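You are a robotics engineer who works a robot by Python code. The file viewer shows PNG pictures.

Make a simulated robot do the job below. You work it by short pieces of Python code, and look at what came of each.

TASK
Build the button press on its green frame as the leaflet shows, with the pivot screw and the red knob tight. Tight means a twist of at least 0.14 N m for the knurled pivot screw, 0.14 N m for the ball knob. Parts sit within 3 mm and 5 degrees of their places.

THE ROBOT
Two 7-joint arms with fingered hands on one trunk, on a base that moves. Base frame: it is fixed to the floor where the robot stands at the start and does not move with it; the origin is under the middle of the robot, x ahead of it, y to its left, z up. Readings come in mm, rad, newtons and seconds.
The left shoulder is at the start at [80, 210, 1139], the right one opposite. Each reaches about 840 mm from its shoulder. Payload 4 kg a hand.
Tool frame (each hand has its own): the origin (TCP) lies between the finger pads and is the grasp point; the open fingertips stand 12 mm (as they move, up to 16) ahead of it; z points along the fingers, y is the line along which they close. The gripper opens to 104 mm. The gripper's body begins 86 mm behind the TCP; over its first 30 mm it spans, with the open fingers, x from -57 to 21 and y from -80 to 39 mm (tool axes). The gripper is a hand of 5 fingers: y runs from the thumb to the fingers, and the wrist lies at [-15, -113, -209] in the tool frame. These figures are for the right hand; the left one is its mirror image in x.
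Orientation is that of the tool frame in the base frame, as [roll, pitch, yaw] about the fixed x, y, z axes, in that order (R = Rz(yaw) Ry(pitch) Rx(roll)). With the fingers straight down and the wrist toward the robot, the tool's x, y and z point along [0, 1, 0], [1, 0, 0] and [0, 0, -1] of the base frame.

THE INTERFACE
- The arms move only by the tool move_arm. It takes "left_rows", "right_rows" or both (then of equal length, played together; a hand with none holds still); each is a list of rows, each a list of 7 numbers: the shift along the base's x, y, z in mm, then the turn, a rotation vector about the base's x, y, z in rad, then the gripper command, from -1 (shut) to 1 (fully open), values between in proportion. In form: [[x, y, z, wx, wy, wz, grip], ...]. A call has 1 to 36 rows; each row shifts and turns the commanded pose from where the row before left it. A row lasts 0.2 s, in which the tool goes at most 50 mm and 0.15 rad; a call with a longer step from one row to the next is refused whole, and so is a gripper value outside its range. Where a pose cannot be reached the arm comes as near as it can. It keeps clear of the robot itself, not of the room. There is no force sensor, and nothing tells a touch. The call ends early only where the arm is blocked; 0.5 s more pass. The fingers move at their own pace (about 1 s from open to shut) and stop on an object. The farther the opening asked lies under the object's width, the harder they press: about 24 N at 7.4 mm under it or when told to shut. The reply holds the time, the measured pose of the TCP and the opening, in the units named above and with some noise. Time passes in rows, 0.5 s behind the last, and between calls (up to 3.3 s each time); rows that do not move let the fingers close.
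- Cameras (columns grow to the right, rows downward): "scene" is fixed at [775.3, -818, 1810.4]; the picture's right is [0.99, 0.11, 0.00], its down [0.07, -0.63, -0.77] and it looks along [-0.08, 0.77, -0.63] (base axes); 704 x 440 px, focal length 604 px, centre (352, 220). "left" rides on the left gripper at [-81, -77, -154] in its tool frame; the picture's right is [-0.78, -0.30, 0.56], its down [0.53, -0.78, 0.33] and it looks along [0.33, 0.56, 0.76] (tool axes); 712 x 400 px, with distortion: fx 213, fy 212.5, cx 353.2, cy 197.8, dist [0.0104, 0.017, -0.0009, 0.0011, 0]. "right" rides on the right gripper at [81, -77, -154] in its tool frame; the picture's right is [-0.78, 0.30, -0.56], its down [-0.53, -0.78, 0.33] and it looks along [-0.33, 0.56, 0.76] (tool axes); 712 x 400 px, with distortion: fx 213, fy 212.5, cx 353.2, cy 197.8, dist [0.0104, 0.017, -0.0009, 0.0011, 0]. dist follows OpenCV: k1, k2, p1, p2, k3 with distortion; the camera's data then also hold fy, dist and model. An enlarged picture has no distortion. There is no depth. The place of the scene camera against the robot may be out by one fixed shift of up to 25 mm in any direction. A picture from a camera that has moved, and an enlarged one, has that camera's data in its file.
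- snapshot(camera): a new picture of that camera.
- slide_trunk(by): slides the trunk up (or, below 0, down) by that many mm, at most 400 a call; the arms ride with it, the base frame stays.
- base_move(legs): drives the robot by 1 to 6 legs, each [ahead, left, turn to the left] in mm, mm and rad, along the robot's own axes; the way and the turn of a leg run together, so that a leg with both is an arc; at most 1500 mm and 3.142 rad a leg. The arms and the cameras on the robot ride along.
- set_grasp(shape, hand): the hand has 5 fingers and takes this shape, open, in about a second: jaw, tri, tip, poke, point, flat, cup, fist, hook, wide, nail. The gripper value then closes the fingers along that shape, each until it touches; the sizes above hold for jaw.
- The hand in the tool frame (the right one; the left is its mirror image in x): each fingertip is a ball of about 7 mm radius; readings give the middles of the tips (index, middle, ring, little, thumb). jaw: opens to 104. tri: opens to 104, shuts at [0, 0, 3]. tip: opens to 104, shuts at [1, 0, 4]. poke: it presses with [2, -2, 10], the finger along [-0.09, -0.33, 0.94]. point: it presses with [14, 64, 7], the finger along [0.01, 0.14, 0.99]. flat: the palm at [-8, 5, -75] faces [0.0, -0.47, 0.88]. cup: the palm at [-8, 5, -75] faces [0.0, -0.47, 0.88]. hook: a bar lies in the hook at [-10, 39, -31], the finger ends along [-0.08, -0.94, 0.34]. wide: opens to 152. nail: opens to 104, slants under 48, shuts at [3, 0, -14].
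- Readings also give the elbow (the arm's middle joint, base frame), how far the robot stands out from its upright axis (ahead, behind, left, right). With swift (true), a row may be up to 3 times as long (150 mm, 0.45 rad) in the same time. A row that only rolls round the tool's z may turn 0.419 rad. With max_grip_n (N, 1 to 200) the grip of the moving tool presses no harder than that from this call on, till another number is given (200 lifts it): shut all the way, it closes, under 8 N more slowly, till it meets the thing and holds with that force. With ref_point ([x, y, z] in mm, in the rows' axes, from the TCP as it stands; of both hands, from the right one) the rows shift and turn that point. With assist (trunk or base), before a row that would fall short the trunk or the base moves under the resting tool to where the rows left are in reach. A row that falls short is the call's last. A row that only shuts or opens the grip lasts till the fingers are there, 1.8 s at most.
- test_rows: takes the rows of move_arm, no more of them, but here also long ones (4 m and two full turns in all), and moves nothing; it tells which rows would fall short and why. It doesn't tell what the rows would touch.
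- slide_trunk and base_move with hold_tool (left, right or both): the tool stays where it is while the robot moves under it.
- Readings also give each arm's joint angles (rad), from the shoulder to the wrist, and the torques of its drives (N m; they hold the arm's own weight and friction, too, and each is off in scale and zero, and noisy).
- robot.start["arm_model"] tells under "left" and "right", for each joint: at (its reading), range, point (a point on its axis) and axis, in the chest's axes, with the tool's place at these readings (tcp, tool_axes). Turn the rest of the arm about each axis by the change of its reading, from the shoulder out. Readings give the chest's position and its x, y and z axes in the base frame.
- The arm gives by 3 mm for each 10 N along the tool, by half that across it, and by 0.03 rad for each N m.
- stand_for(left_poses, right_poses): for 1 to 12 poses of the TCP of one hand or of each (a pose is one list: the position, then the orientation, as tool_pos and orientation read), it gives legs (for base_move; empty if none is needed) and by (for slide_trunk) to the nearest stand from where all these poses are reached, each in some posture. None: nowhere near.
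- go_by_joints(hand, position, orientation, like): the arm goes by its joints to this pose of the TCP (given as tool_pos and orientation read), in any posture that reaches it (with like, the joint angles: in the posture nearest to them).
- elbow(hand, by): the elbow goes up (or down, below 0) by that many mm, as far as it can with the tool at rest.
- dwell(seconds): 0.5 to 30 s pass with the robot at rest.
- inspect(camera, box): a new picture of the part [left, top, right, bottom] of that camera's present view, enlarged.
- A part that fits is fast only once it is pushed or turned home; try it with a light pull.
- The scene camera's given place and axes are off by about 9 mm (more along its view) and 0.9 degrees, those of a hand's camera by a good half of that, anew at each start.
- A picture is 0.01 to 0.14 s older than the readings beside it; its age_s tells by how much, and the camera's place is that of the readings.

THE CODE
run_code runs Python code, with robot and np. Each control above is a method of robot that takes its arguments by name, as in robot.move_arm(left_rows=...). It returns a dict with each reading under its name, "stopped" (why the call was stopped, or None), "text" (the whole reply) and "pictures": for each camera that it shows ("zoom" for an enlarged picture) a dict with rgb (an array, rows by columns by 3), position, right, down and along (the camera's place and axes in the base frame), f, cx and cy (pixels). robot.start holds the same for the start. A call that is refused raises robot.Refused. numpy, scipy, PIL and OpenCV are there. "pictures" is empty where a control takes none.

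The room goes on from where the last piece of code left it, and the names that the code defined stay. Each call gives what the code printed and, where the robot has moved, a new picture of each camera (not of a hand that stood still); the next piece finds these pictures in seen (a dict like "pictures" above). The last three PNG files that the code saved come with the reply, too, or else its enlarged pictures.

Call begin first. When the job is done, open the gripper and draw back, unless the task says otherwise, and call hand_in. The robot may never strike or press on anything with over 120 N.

Request:
begin()

```text
The code runs in /workdir/runs/start0.
time: 0.0
left_tool_pos: [428.9, 534.8, 1011.1]
left_orientation: [-3.14, -0.001, 1.57]
left_finger_gap: 103.5
left_shape: jaw
left_fingertips: [[-6.2, 58.0, 2.9], [10.9, 59.4, 4.2], [28.2, 60.8, 0.2], [42.8, 56.7, -19.1], [0.4, -59.0, 1.9]]
left_joint angles: [1.536, 1.304, -0.913, 1.461, 1.34, -1.538, -0.243]
left_joint torques: [0.41, 12.59, 3.26, 1.75, 0.2, 0.82, 0.04]
left_elbow: [74.5, 494.9, 1050.2]
right_tool_pos: [473.9, -250.1, 1044.3]
right_orientation: [-3.14, 0.001, 1.57]
right_finger_gap: 103.5
right_shape: jaw
right_fingertips: [[6.3, 58.3, 3.3], [-11.1, 59.1, 4.1], [-28.3, 58.9, -0.5], [-42.2, 56.9, -19.0], [-0.3, -58.9, 2.5]]
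right_joint angles: [0.778, 1.169, -0.663, 1.937, 0.855, -2.012, 0.508]
right_joint torques: [-0.1, 11.36, 2.98, 0.96, -0.33, 0.84, 0.07]
right_elbow: [265.0, -410.3, 1006.8]
trunk travel left (down, up): [-514.0, 326.0]
robot x, y, heading: [-0.0, -4.2, -0.0]
stands out: [551.0, 270.0, 598.0, 483.0]
chest position: [2.0, 0.6, 1138.9]
chest axes: [[1.0, 0.0, -0.0021], [0.0, 1.0, -0.0007], [0.0021, 0.0007, 1.0]]
at 0 s; pictures: scene, right, left
```

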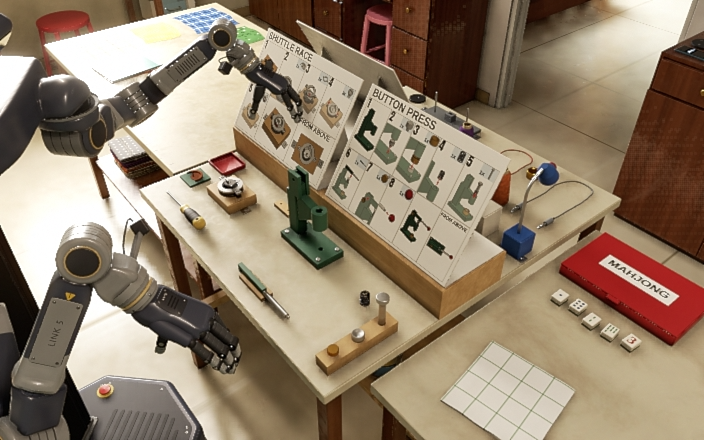

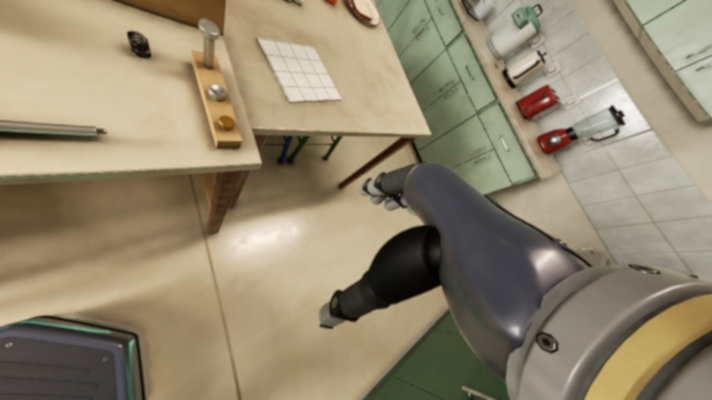

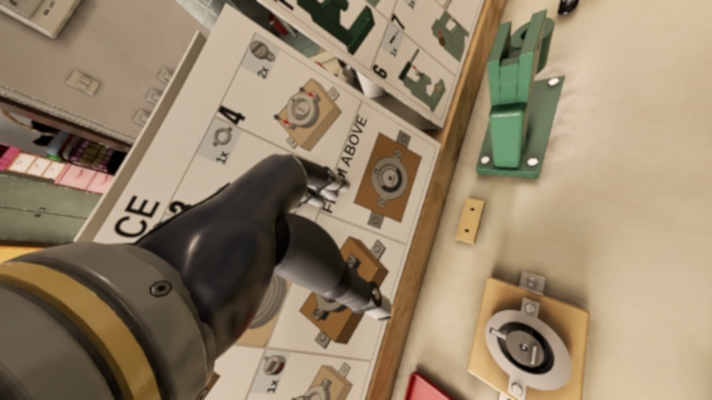

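```python
from PIL import Image
import cv2
def save(p,name):
    Image.fromarray(p['rgb']).save(name)
r=robot.inspect(camera='scene',box=[320,80,520,290]); save(r['pictures']['zoom'],'a.png'); print(r['pictures']['zoom']['rgb'].shape)
r=robot.inspect(camera='scene',box=[220,150,420,380]); save(r['pictures']['zoom'],'b.png')
print({k:v for k,v in robot.start.items() if k not in('pictures','text')})
```

```text
(440, 704, 3)
{'stopped': None, 'time': 0.0, 'left_tool_pos': [428.9, 534.8, 1011.1], 'left_orientation': [-3.14, -0.001, 1.57], 'left_finger_gap': 103.5, 'left_shape': 'jaw', 'left_fingertips': [[-6.2, 58.0, 2.9], [10.9, 59.4, 4.2], [28.2, 60.8, 0.2], [42.8, 56.7, -19.1], [0.4, -59.0, 1.9]], 'left_joint angles': [1.536, 1.304, -0.913, 1.461, 1.34, -1.538, -0.243], 'left_joint torques': [0.41, 12.59, 3.26, 1.75, 0.2, 0.82, 0.04], 'left_elbow': [74.5, 494.9, 1050.2], 'right_tool_pos': [473.9, -250.1, 1044.3], 'right_orientation': [-3.14, 0.001, 1.57], 'right_finger_gap': 103.5, 'right_shape': 'jaw', 'right_fingertips': [[6.3, 58.3, 3.3], [-11.1, 59.1, 4.1], [-28.3, 58.9, -0.5], [-42.2, 56.9, -19.0], [-0.3, -58.9, 2.5]], 'right_joint angles': [0.778, 1.169, -0.663, 1.937, 0.855, -2.012, 0.508], 'right_joint torques': [-0.1, 11.36, 2.98, 0.96, -0.33, 0.84, 0.07], 'right_elbow': [265.0, -410.3, 1006.8], 'trunk travel left (down, up)': [-514.0, 326.0], 'robot x, y, heading': [-0.0, -4.2, -0.0], 'stands out': [551.0, 270.0, 598.0, 483.0], 'chest position': [2.0, 0.6, 1138.9], 'chest axes': [[1.0, 0.0, -0.0021], [0.0, 1.0, -0.0007], [0.0021, 0.0007, 1.0]], 'arm_model': {'left': {'at': [1.53624, 1.30428, -0.91211, 1.46032, 1.34076, -1.53729, -0.24208], 'range': [[-1.8675, 1.8675], [-1.15192, 2.16421], [-2.56563, 2.56563], [0.03491, 2.56563], [-2.86234, 2.86234], [-2.00713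, 2.00713], [-3.00197, 3.00197]], 'point': [[77.5, 209.1, 70.4], [77.6, 209.2, 0.4], [80.7, 296.0, -23.2], [71.9, 495.8, -90.2], [149.1, 499.9, -30.0], [311.0, 548.6, 84.2], [353.3, 548.6, 28.4]], 'axis': [[-0.0021, -0.0007, 1.0], [0.9994, -0.0346, 0.0021], [-0.0339, -0.9643, 0.2626], [0.6061, -0.2287, -0.7618], [-0.7936, -0.2388, -0.5597], [0.1907, -0.971, 0.144], [-0.6041, -0.0005, 0.7969]], 'slides': [False, False, False, False, False, False, False], 'tcp': [425.1, 533.7, -124.7], 'tool_axes': [[0.0003, 1.0, 0.0008], [1.0, -0.0003, 0.0029], [0.0029, 0.0008, -1.0]]}, 'right': {'at': [0.77789, 1.17007, -0.66288, 1.93766, 0.85573, -2.01271, 0.50841], 'range': [[-1.8675, 1.8675], [-1.15192, 2.16421], [-2.56563, 2.56563], [0.03491, 2.56563], [-2.86234, 2.86234], [-2.00713, 2.00713], [-3.00197, 3.00197]], 'point': [[77.5, -210.9, 70.1], [77.6, -210.8, 0.1], [136.7, -269.0, -34.9], [261.6, -409.0, -131.2], [280.3, -356.4, -50.6], [355.9, -266.9, 116.4], [398.2, -266.8, 60.6]], 'axis': [[0.0021, 0.0007, -1.0], [-0.7018, -0.7124, -0.002], [0.6568, -0.6459, -0.3892], [-0.3834, -0.7304, 0.5653], [0.3706, 0.439, 0.8185], [0.3875, -0.874, 0.2933], [0.6044, 0.0006, -0.7966]], 'slides': [False, False, False, False, False, False, False], 'tcp': [470.1, -251.7, -92.4], 'tool_axes': [[0.0004, 1.0, 0.0011], [1.0, -0.0004, 0.0033], [0.0033, 0.0011, -1.0]]}}}
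at 0 s; pictures: a.png, b.png
```

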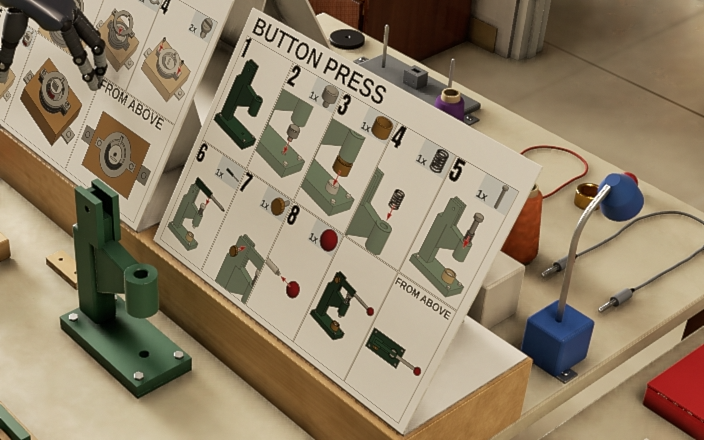

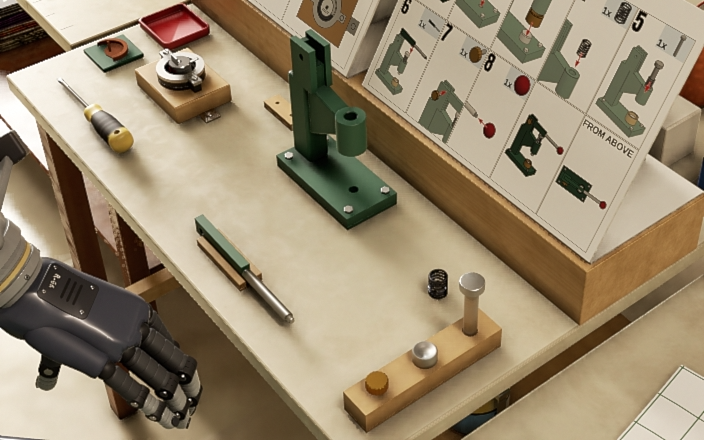

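```python
def zoom(cam,box,name):
    r=robot.inspect(camera=cam,box=box); p=r['pictures']['zoom']; save(p,name); return p
zoom('scene',[345,90,445,185],'a.png')
zoom('scene',[405,130,505,225],'b.png')
zoom('scene',[320,150,420,235],'c.png')
```

```text
at 0 s; pictures: a.png, b.png, c.png
```

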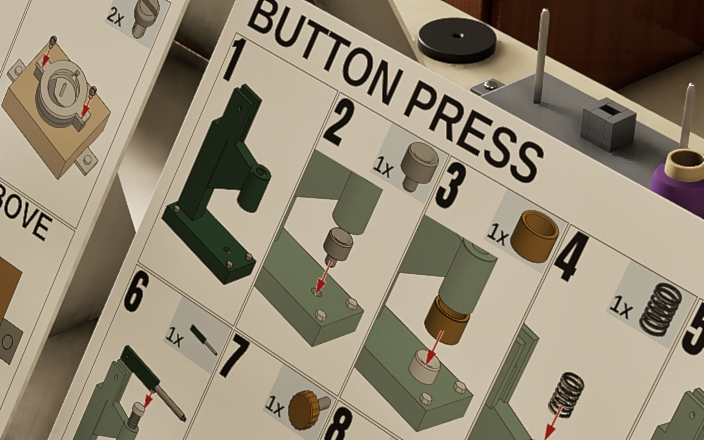

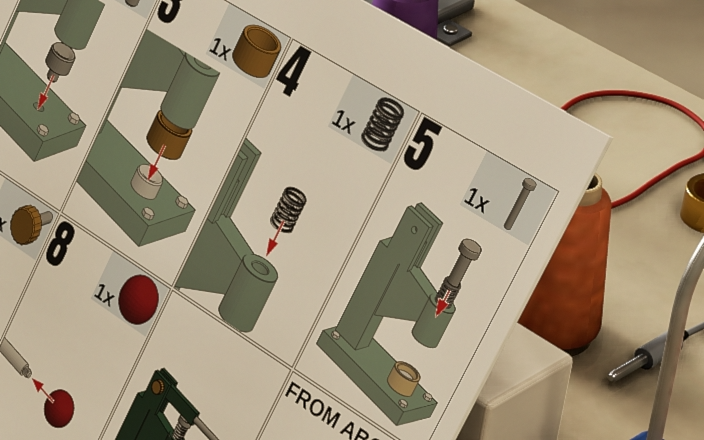

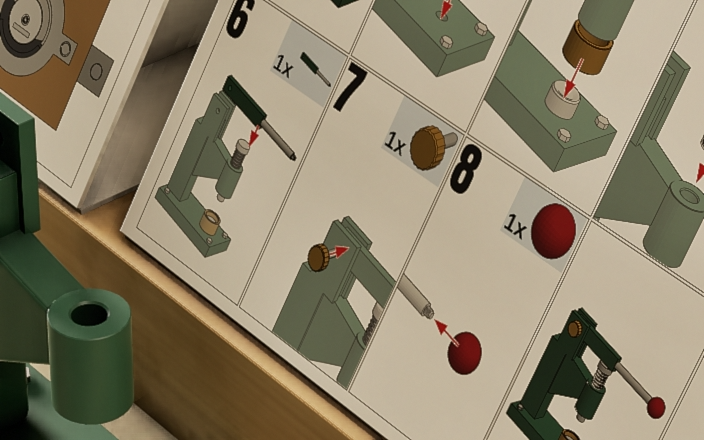

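```python
zoom('scene',[380,195,480,280],'a.png')
zoom('scene',[305,280,415,380],'b.png')
zoom('scene',[250,160,370,275],'c.png')
```

```text
at 0 s; pictures: a.png, b.png, c.png
```

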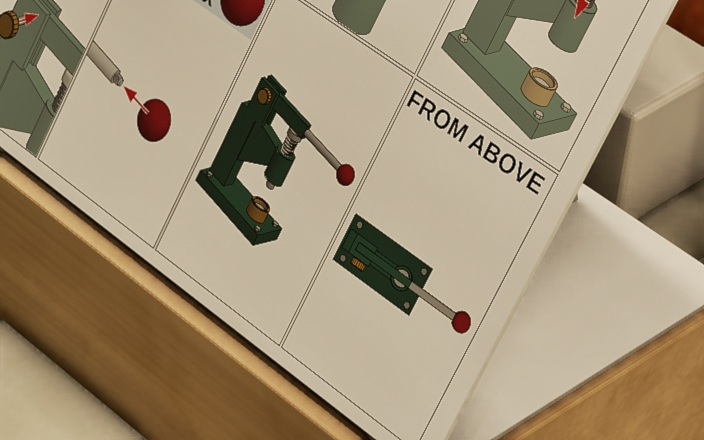

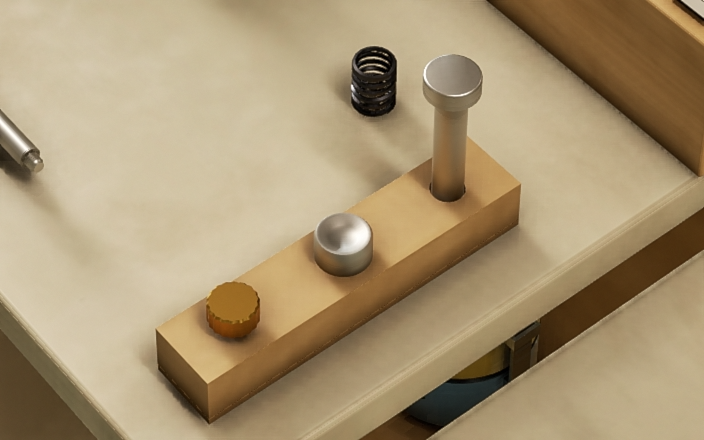

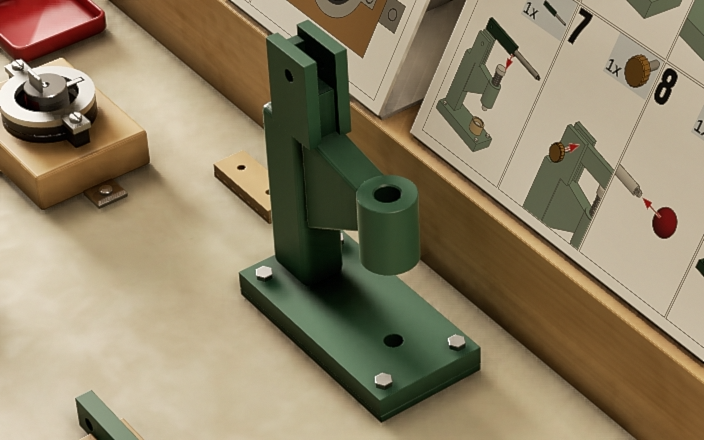

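```python
zoom('scene',[470,135,610,260],'a.png')
zoom('scene',[505,150,575,200],'b.png')
zoom('scene',[380,60,520,170],'c.png')
```

```text
at 0 s; pictures: a.png, b.png, c.png
```

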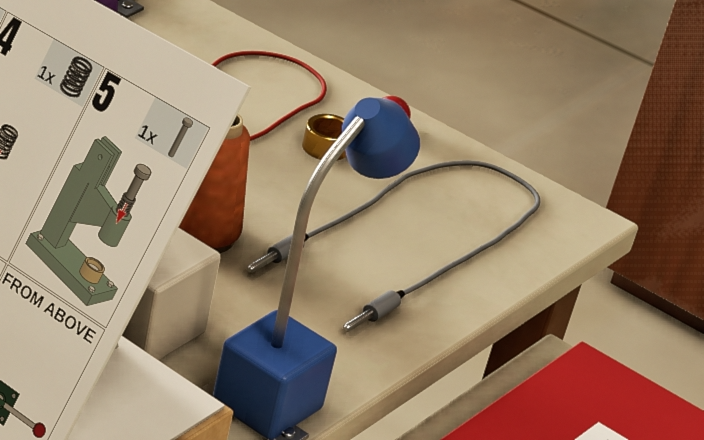

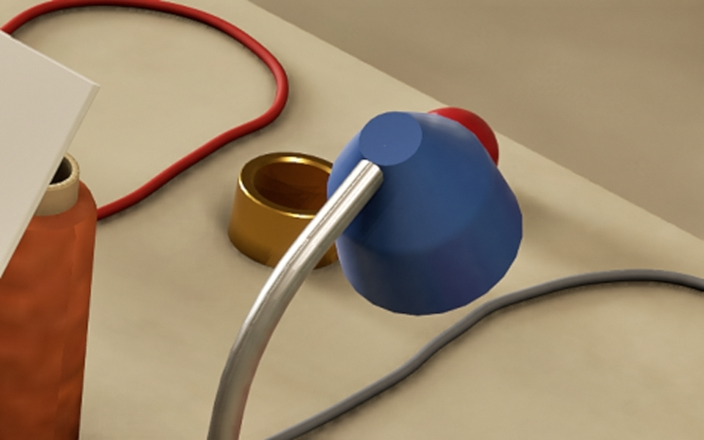

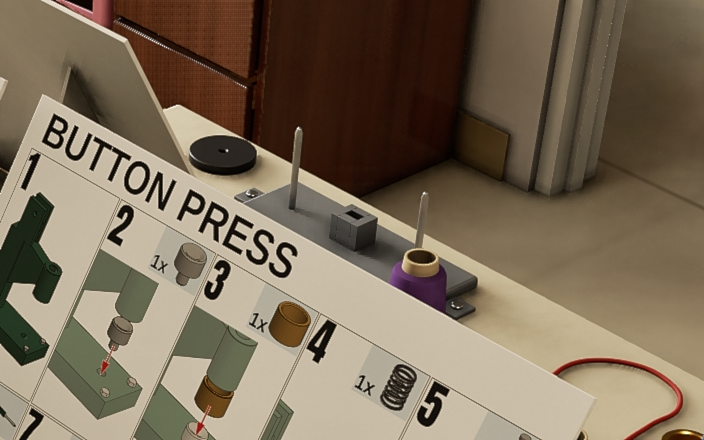

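```python
from scipy.spatial.transform import Rotation as Rot
np.set_printoptions(precision=1,suppress=True,linewidth=160)
P0=robot.start['pictures']
for k,p in P0.items(): print(k,{a:b for a,b in p.items() if a!='rgb'})
def ray(p,u,v):
    if p.get('dist') is not None:
        K=np.array([[p['f'],0,p['cx']],[0,p.get('fy',p['f']),p['cy']],[0,0,1.]])
        x,y=cv2.undistortPoints(np.array([[[u,v]]],float),K,np.array(p['dist'],float))[0,0]
    else:
        x=(u-p['cx'])/p['f'];y=(v-p['cy'])/p.get('fy',p['f'])
    d=np.array(p['along'])+x*np.array(p['right'])+y*np.array(p['down'])
    return np.array(p['position'],float),d/np.linalg.norm(d)
def onz(p,u,v,z):
    o,d=ray(p,u,v); return o+d*(z-o[2])/d[2]
def tri(*obs):
    A=np.zeros((3,3));b=np.zeros(3);rs=[]
    for p,u,v in obs:
        o,d=ray(p,u,v);M=np.eye(3)-np.outer(d,d);A+=M;b+=M@o;rs.append((o,M))
    X=np.linalg.solve(A,b)
    return X,np.array([np.linalg.norm(M@(X-o)) for o,M in rs])
def proj(p,X):
    X=np.array(X,float)-np.array(p['position']);x=X@np.array(p['right']);y=X@np.array(p['down']);z=X@np.array(p['along'])
    x/=z;y/=z
    if p.get('dist') is not None:
        k1,k2,p1,p2,k3=p['dist'];r2=x*x+y*y;s=1+k1*r2+k2*r2*r2+k3*r2**3
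        x,y=x*s+2*p1*x*y+p2*(r2+2*x*x),y*s+p1*(r2+2*y*y)+2*p2*x*y
    return np.array([p['cx']+p['f']*x,p['cy']+p.get('fy',p['f'])*y])
S=P0['scene'];R0=P0['right'];L0=P0['left']
print(tri((S,325,401),(R0,261,162)))
print(tri((S,332.5,349),(R0,226,121)))
print(tri((S,383,297),(R0,209,27)))
print(tri((S,289,317),(R0,104,131)))
print(tri((S,284.5,232),(L0,533,161)))
```

```text
scene {'position': array([ 775.3, -818. , 1810.4]), 'right': array([1. , 0.1, 0. ]), 'down': array([ 0.1, -0.6, -0.8]), 'along': array([-0.1,  0.8, -0.6]), 'f': 604.4, 'cx': 352.0, 'cy': 220.0, 'age_s': 0.044}
right {'position': array([ 398. , -168.7, 1198.9]), 'right': array([ 0.3, -0.8,  0.6]), 'down': array([-0.8, -0.5, -0.3]), 'along': array([ 0.6, -0.3, -0.8]), 'f': 213.0, 'cx': 353.2, 'cy': 197.8, 'fy': 212.5, 'dist': array([ 0.,  0., -0.,  0.,  0.]), 'model': 'radial', 'age_s': 0.044}
left {'position': array([ 351.5,  454.8, 1164.8]), 'right': array([-0.3, -0.8, -0.6]), 'down': array([-0.8,  0.5, -0.3]), 'along': array([ 0.6,  0.3, -0.8]), 'f': 213.0, 'cx': 353.2, 'cy': 197.8, 'fy': 212.5, 'dist': array([ 0.,  0., -0.,  0.,  0.]), 'model': 'radial', 'age_s': 0.052}
(array([ 647.8, -128. ,  771.5]), array([0.7, 0.7]))
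(array([651. , -44.5, 825.4]), array([2.6, 2.6]))
(array([745.9,  49. , 887.6]), array([4.4, 4.4]))
(array([540.5,  52.1, 798.9]), array([3.8, 3.8]))
(array([482.2, 331.5, 808.3]), array([3.9, 3.9]))
at 0 s; pictures: none, as the robot has not moved
```

```python
np.set_printoptions(precision=2,suppress=True,linewidth=160)
for n,(u,v) in dict(near_R=(325,401),near_L=(140,191),far_R=(620,199),far_L=(415,89),ring=(535,177),knob=(551,168),t2a=(371,385),t2b=(597,232),lampbase=(519,260),standR=(440,320),standRfar=(500,284),t3a=(44,43),t3b=(215,3),t3c=(97,150)).items():
    print(n,onz(S,u,v,778))
for n,(u,v) in dict(cab=(614,215),cab2=(704,262),door=(497,108),drawer=(420,95),legfar=(440,125)).items():
    print(n,onz(S,u,v,0))
im=Image.fromarray(S['rgb']).resize((1408,880),Image.LANCZOS);im.save('a.png')
zoom('scene',[0,0,352,220],'b.png')
zoom('scene',[352,0,704,220],'c.png')
```

```text
near_R [ 648.21 -132.94  778.  ]
near_L [ 24.54 497.23 778.  ]
far_R [1380.1   604.99  778.  ]
far_L [ 789.55 1207.23  778.  ]
ring [1155.99  688.21  778.  ]
knob [1209.7   740.93  778.  ]
t2a [735.33 -86.05 778.  ]
t2b [1286.61  451.43  778.  ]
lampbase [1071.46  320.39  778.  ]
standR [874.8  102.13 778.  ]
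standRfar [1017.62  230.69  778.  ]
t3a [-764.76 1454.65  778.  ]
t3b [-185.07 1988.18  778.  ]
t3c [-190.35  690.4   778.  ]
cab [1778.06 1544.88    0.  ]
cab2 [2093.81 1251.35   -0.  ]
door [1303.9  2538.14    0.  ]
drawer [ 833.81 2655.51    0.  ]
legfar [ 957.4  2297.81    0.  ]
at 0 s; pictures: a.png, b.png, c.png
```

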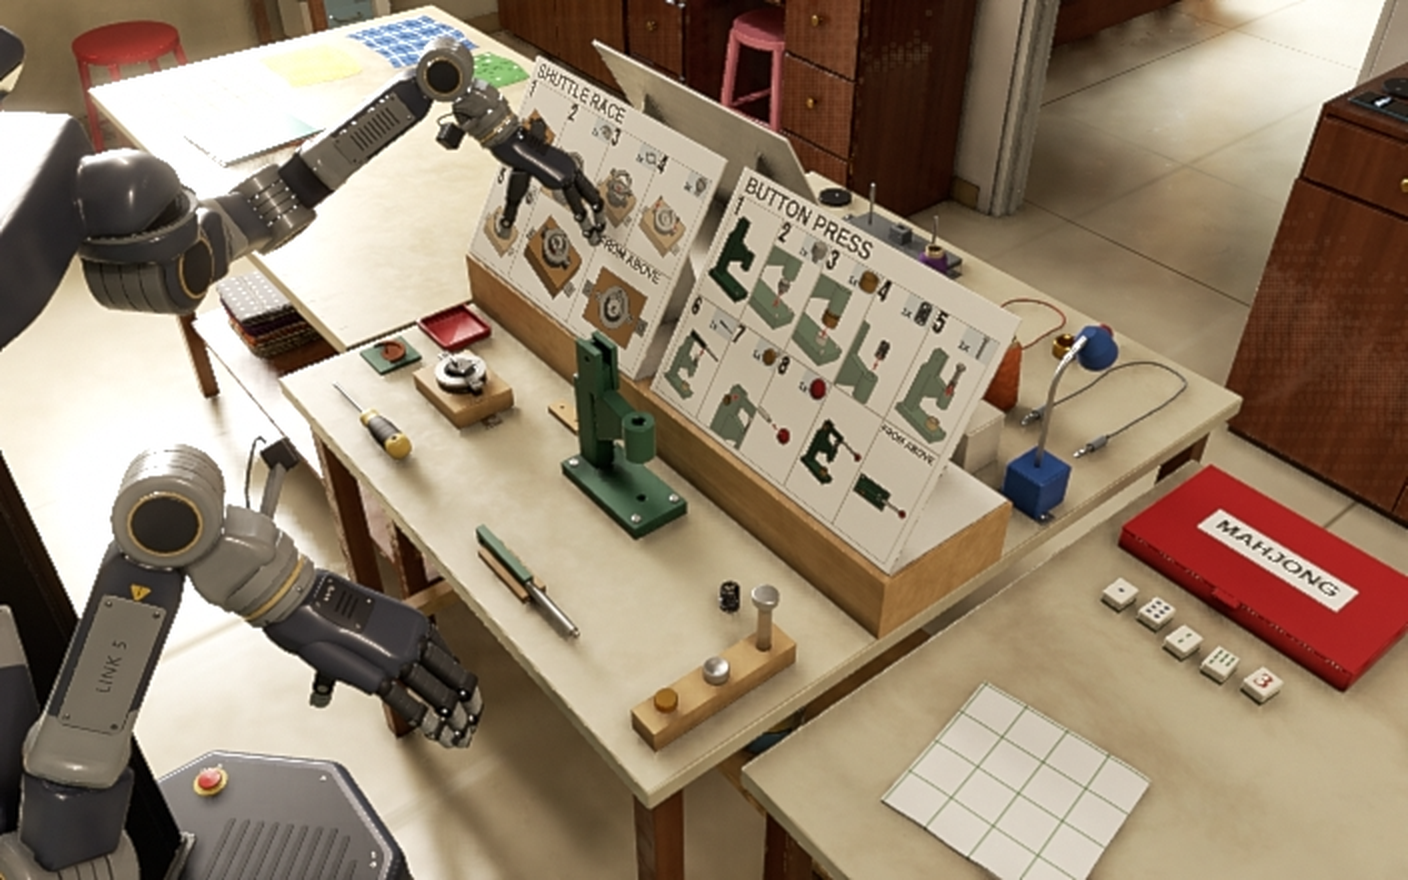

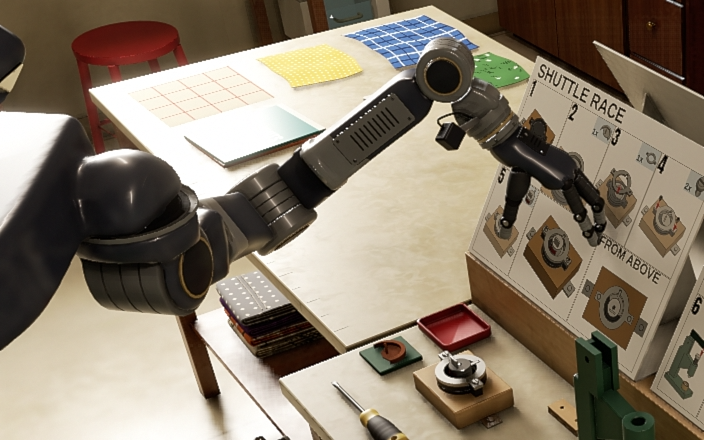

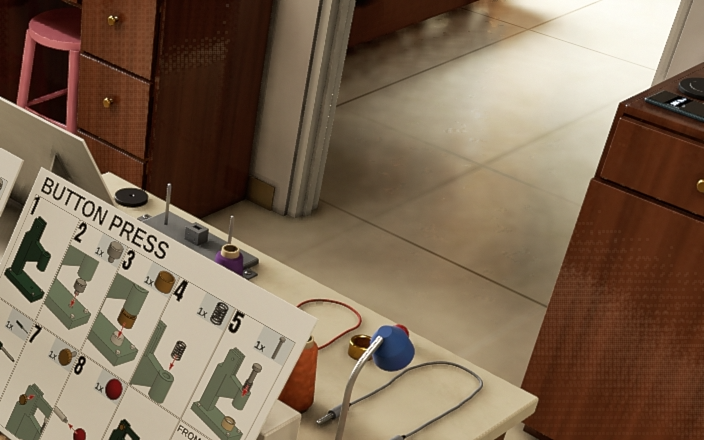

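```python
ST=dict(robot.start)
G={'left':1.0,'right':1.0}
def upd(r):
    global ST
    for k,v in r.items():
        if k not in('pictures',): ST[k]=v
    if r.get('stopped'): print('STOPPED:',r['stopped'])
    return r
def pose(h):
    return np.array(ST[h+'_tool_pos'],float),Rot.from_euler('xyz',ST[h+'_orientation']).as_matrix()
def eul(R): return Rot.from_matrix(R).as_euler('xyz').tolist()
def rv(R): return Rot.from_matrix(R).as_rotvec()
def Rv(v): return Rot.from_rotvec(np.array(v,float)).as_matrix()
def mkrows(h,p=None,R=None,g=None,step=30,astep=0.12,n=None):
    p0,R0=pose(h)
    dp=np.zeros(3) if p is None else np.array(p,float)-p0
    dw=np.zeros(3) if R is None else rv(R@R0.T)
    if n is None: n=max(1,int(np.ceil(np.linalg.norm(dp)/step)),int(np.ceil(np.linalg.norm(dw)/astep)))
    gg=G[h] if g is None else g
    return [list(map(float,dp/n))+list(map(float,dw/n))+[float(gg)] for i in range(n)]
def play(h,rows,**kw):
    r=None
    for i in range(0,len(rows),36):
        r=upd(robot.move_arm(**{h+'_rows':rows[i:i+36]},**kw))
        G[h]=rows[min(i+35,len(rows)-1)][6]
        if r.get('stopped'): break
    return r
def go(h,p=None,R=None,g=None,step=30,astep=0.12,**kw):
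    return play(h,mkrows(h,p,R,g,step,astep),**kw)
def show(h=None):
    for k in ([h] if h else ['left','right']):
        print(k,'pos',ST[k+'_tool_pos'],'ori',ST[k+'_orientation'],'gap',ST[k+'_finger_gap'],'q',ST[k+'_joint angles'],'elb',ST[k+'_elbow'])
    print('base',ST['robot x, y, heading'],'out',ST['stands out'],'trunk',ST['trunk travel left (down, up)'],'t',ST['time'])
def snap(c):
    return robot.snapshot(camera=c)['pictures'][c]
r=upd(robot.slide_trunk(by=300)); print(r['text'])
```

```text
time: 4.3
left_tool_pos: [429.8, 535.7, 1309.3]
left_orientation: [-3.14, 0.0, 1.57]
left_finger_gap: 103.5
left_shape: jaw
left_fingertips: [[-6.2, 58.0, 2.9], [10.9, 59.4, 4.2], [28.2, 60.8, 0.2], [42.8, 56.7, -19.1], [0.4, -59.0, 1.9]]
left_joint angles: [1.536, 1.304, -0.909, 1.459, 1.34, -1.539, -0.243]
left_joint torques: [-0.53, 12.83, 3.91, 1.86, 0.27, 0.86, 0.01]
left_elbow: [75.0, 498.7, 1345.9]
right_tool_pos: [475.6, -250.6, 1343.7]
right_orientation: [-3.14, 0.002, 1.57]
right_finger_gap: 103.5
right_shape: jaw
right_fingertips: [[6.3, 58.3, 3.3], [-11.1, 59.1, 4.1], [-28.3, 58.9, -0.5], [-42.2, 56.9, -19.0], [-0.3, -58.9, 2.5]]
right_joint angles: [0.778, 1.171, -0.661, 1.937, 0.857, -2.016, 0.508]
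right_joint torques: [-0.45, 11.67, 3.3, 0.9, -0.23, 0.75, 0.1]
right_elbow: [263.0, -407.2, 1306.1]
trunk travel left (down, up): [-814.0, 26.0]
robot x, y, heading: [-0.0, -4.2, -0.0]
stands out: [551.0, 270.0, 598.0, 483.0]
chest position: [2.7, 1.3, 1439.0]
chest axes: [[1.0, 0.0, -0.0022], [0.0, 1.0, -0.0007], [0.0022, 0.0007, 1.0]]
at 4 s; pictures: scene, right, left
```

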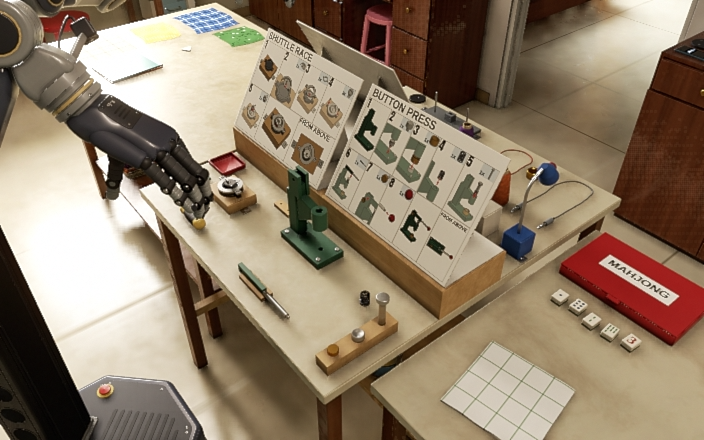

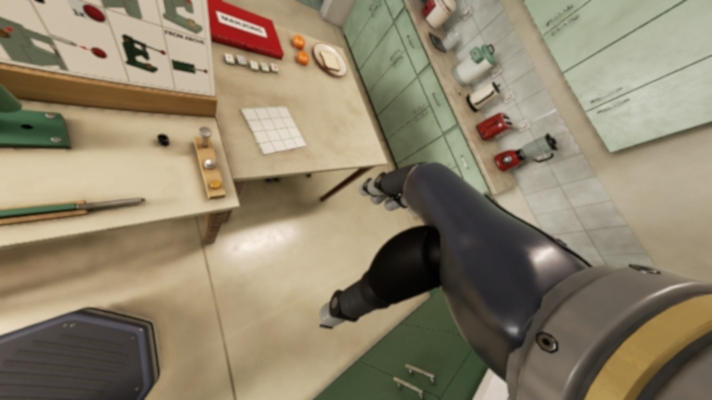

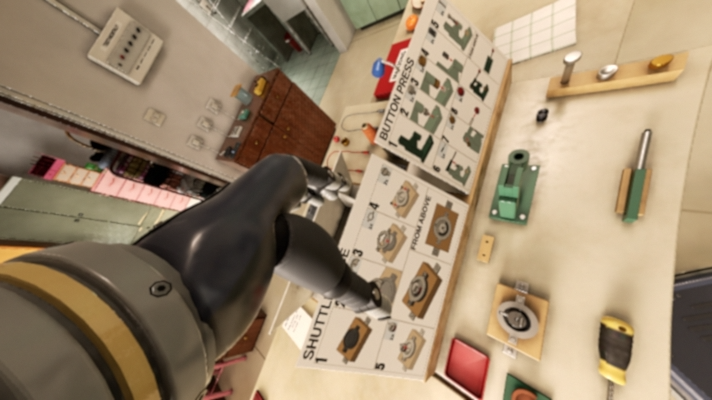

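```python
from PIL import ImageDraw
c45=np.sqrt(.5)
TW=np.array([[c45,-c45,0],[c45,c45,0],[0,0,1.]])  # T frame -> base
def W(x): return TW@np.array(x,float)
def T(x): return TW.T@np.array(x,float)
def projN(p,X):
    X=X-np.array(p['position']);x=X@np.array(p['right']);y=X@np.array(p['down']);z=X@np.array(p['along'])
    ok=z>1; z=np.where(ok,z,1); x=x/z;y=y/z
    ok&=(x*x+y*y<4.2)
    if p.get('dist') is not None:
        k1,k2,p1,p2,k3=p['dist'];r2=x*x+y*y;s=1+k1*r2+k2*r2*r2+k3*r2**3
        x,y=x*s+2*p1*x*y+p2*(r2+2*x*x),y*s+p1*(r2+2*y*y)+2*p2*x*y
    u=p['cx']+p['f']*x;v=p['cy']+p.get('fy',p['f'])*y
    return np.where(ok,u,-10).astype(np.float32),np.where(ok,v,-10).astype(np.float32)
def topdown(p,z,xr=(-2000,3000),yr=(-2500,2500),res=5,grid=500):
    # up = +X(T), left = +Y(T)
    xs=np.arange(xr[1],xr[0],-res);ys=np.arange(yr[1],yr[0],-res)
    YY,XX=np.meshgrid(ys,xs)
    X=np.stack([XX,YY,np.full_like(XX,z,dtype=float)],-1)@TW.T
    u,v=projN(p,X)
    im=Image.fromarray(cv2.remap(p['rgb'],u,v,cv2.INTER_CUBIC))
    d=ImageDraw.Draw(im,'RGBA')
    for x in np.arange(np.ceil(xr[0]/grid)*grid,xr[1],grid):
        d.line([(0,(xr[1]-x)/res),(im.width,(xr[1]-x)/res)],fill=(0,255,255,90));d.text((2,(xr[1]-x)/res),'%d'%x,fill=(255,0,0))
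    for y in np.arange(np.ceil(yr[0]/grid)*grid,yr[1],grid):
        d.line([((yr[1]-y)/res,0),((yr[1]-y)/res,im.height)],fill=(0,255,255,90));d.text(((yr[1]-y)/res,2),'%d'%y,fill=(255,0,0))
    return im
topdown(seen['right'],0).save('a.png');topdown(seen['left'],0).save('b.png');topdown(seen['scene'],0).save('c.png')
```

```text
at 4 s; pictures: a.png, b.png, c.png
```

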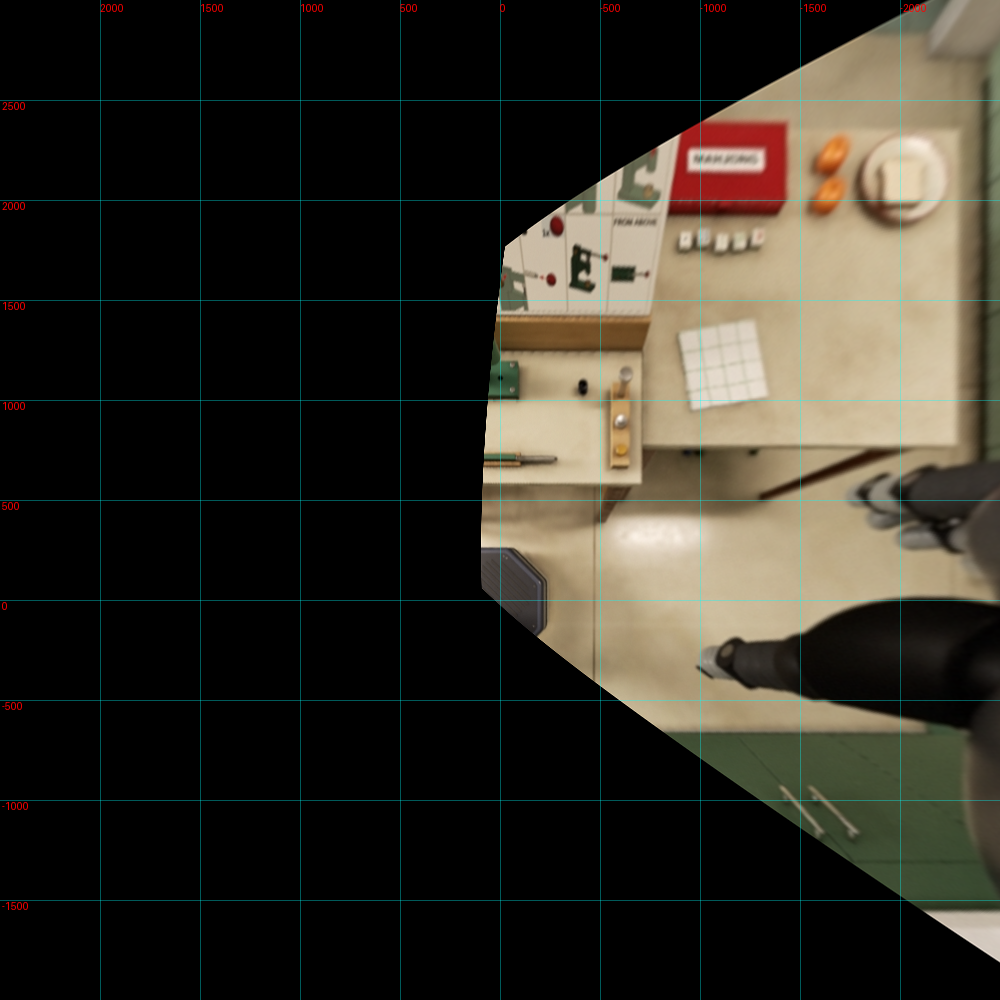

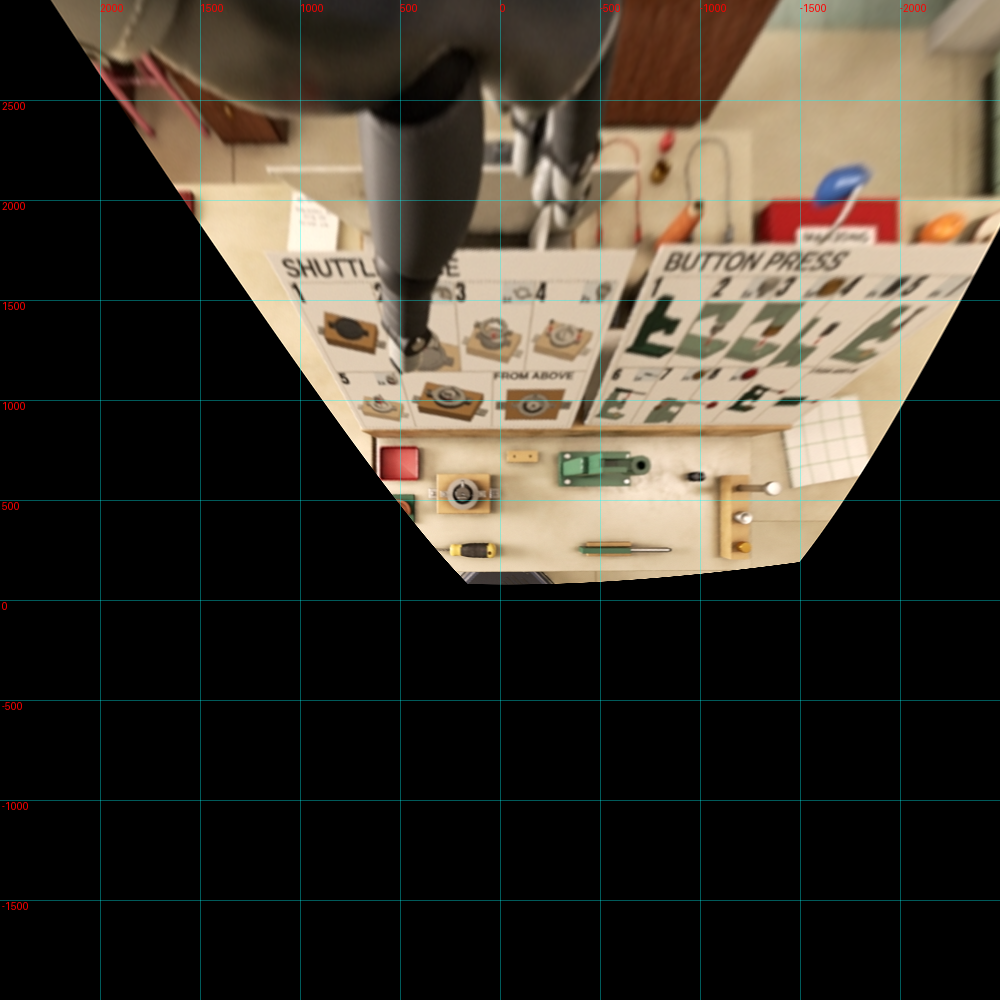

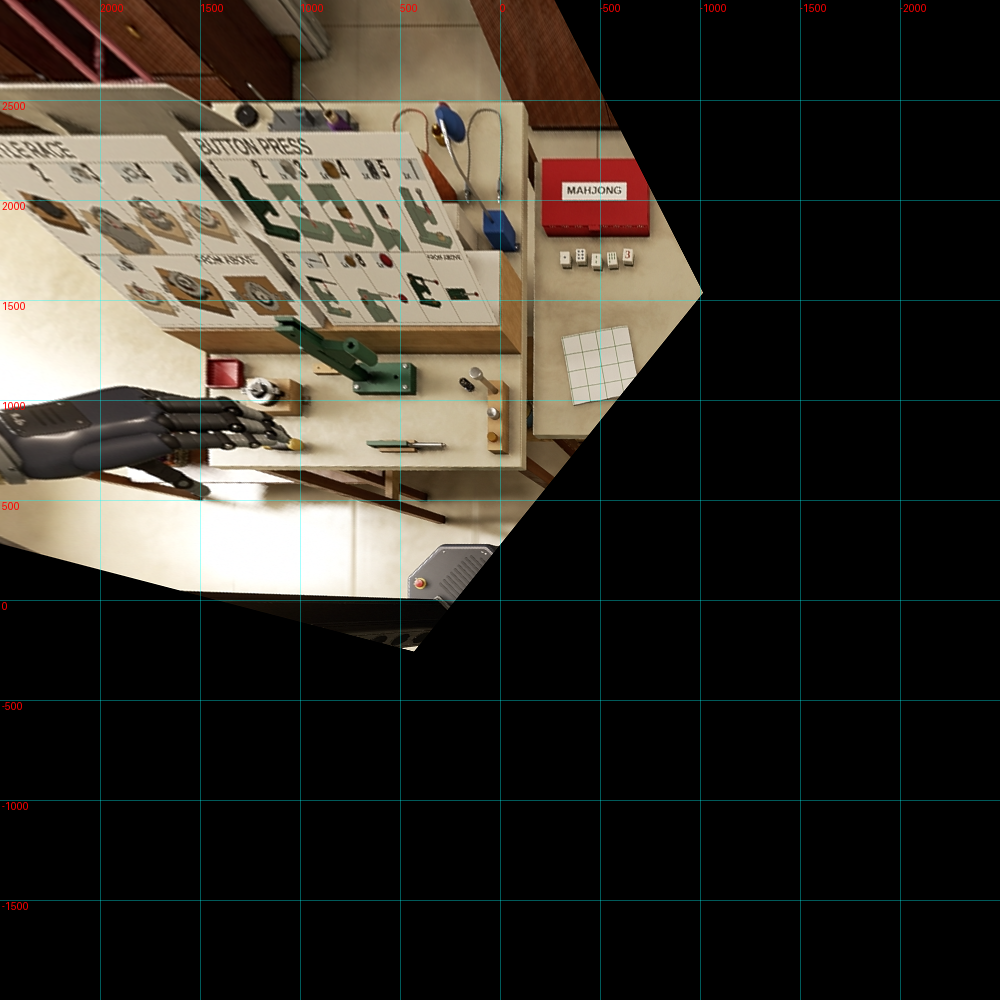

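```python
from scipy.optimize import least_squares
AM=robot.start['arm_model']
def fk_chest(h,q,full=False):
    m=AM[h];Rm=np.eye(3);t=np.zeros(3);pts=[]
    for i in range(7):
        a=np.array(m['axis'][i]);a=a/np.linalg.norm(a);p=np.array(m['point'][i])
        pts.append(Rm@p+t)
        Ri=Rv(a*(q[i]-m['at'][i]))
        t=t+Rm@(p-Ri@p);Rm=Rm@Ri
    P=Rm@np.array(m['tcp'])+t;R=Rm@np.array(m['tool_axes']).T
    return (P,R,pts) if full else (P,R)
def chest(): return np.array(ST['chest position'],float),np.array(ST['chest axes'],float).T
def fk(h,q):
    c,C=chest();P,R=fk_chest(h,q);return c+C@P,C@R
for h in G: 
    P,R=fk(h,ST[h+'_joint angles']);print(P-pose(h)[0],rv(R@pose(h)[1].T))
RD=np.array([[0,1,0],[1,0,0],[0,0,-1.]]).T
Rl=Rv([0,-0.8,0])@RD
rl=mkrows('left',[470,200,1330],Rl,n=12);rr=mkrows('right',[470,-200,1330],Rl,n=12)
print(robot.test_rows(left_rows=rl,right_rows=rr)['text'])
```

```text
[-2.53 -0.2   4.24] [-0. -0.  0.]
[-3.51 -0.4   2.29] [ 0. -0. -0.]
every row is in reach
left fingertips at the last pose, as now bent (base frame): [[510.0, 192.0, 1372.0], [512.0, 209.0, 1373.0], [510.0, 226.0, 1376.0], [494.0, 241.0, 1387.0], [428.0, 198.0, 1289.0]]
right fingertips at the last pose, as now bent (base frame): [[510.0, -194.0, 1372.0], [511.0, -211.0, 1372.0], [508.0, -228.0, 1374.0], [493.0, -244.0, 1386.0], [428.0, -201.0, 1288.0]]
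at 4 s; pictures: scene
```

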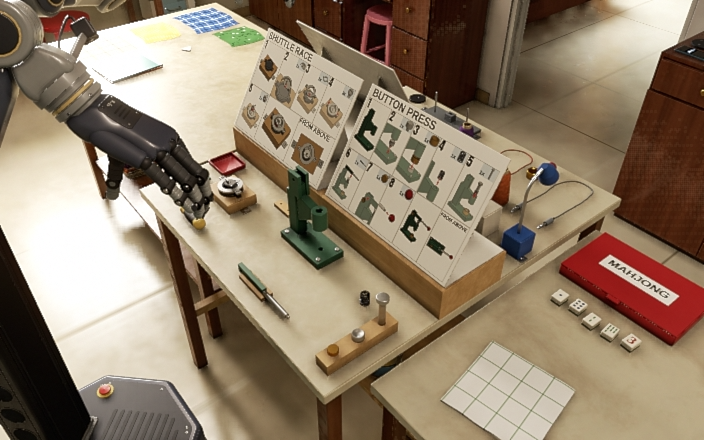

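```python
r=upd(robot.move_arm(left_rows=rl,right_rows=rr));show()
```

```text
left pos [468.8, 197.2, 1332.3] ori [2.344, 0.0, 1.572] gap 103.7 q [1.319, 0.436, -1.438, 2.459, -0.049, -1.112, 0.464] elb [90.8, 337.9, 1164.9]
right pos [465.2, -201.8, 1332.8] ori [2.336, -0.002, 1.572] gap 103.7 q [1.295, 0.25, -1.319, 2.466, 0.017, -1.077, 0.234] elb [78.5, -283.9, 1146.6]
base [-0.0, -4.2, -0.0] out [522.0, 270.0, 400.0, 338.0] trunk [-814.0, 26.0] t 7.9
at 8 s; pictures: scene, right, left
```

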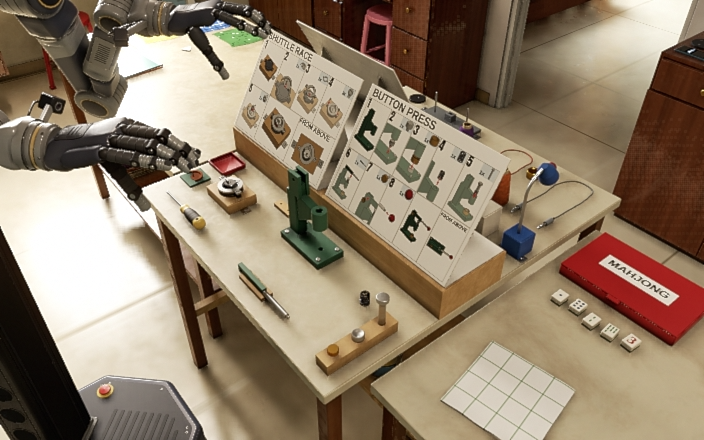

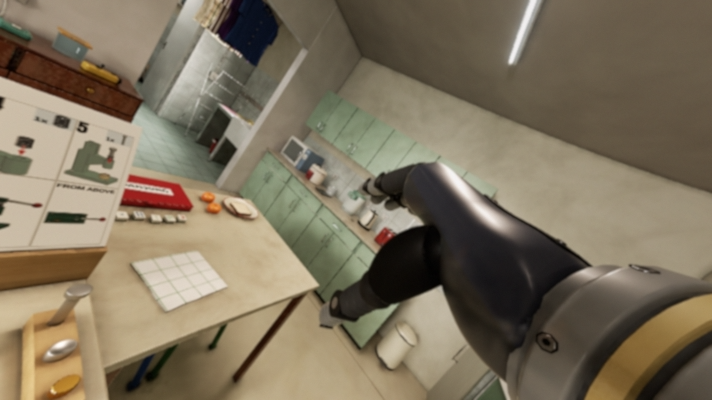

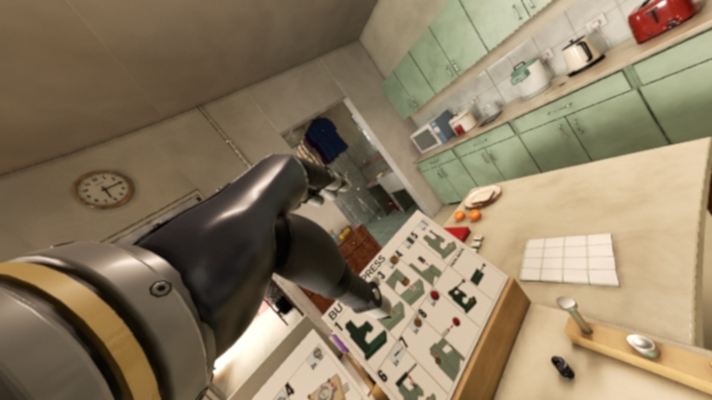

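```python
r=upd(robot.base_move(legs=[[0,0,-np.pi/4]]));show()
pr=snap('right');pl=snap('left')
topdown(pr,0,xr=(-2000,3000),yr=(-3500,1500)).save('a.png');topdown(pl,0,xr=(-2000,3000),yr=(-3500,1500)).save('b.png')
```

```text
left pos [470.0, -192.0, 1332.9] ori [2.343, -0.001, 0.784] gap 103.7 q [1.319, 0.438, -1.438, 2.459, -0.049, -1.112, 0.464] elb [303.5, 172.8, 1164.8]
right pos [185.3, -472.9, 1331.5] ori [2.338, -0.001, 0.786] gap 103.7 q [1.299, 0.243, -1.323, 2.466, 0.016, -1.075, 0.229] elb [-142.6, -251.1, 1146.4]
base [2.1, -3.5, -0.783] out [522.0, 270.0, 400.0, 336.0] trunk [-814.0, 26.0] t 10.5
at 10 s; pictures: scene, right, left, a.png, b.png
```

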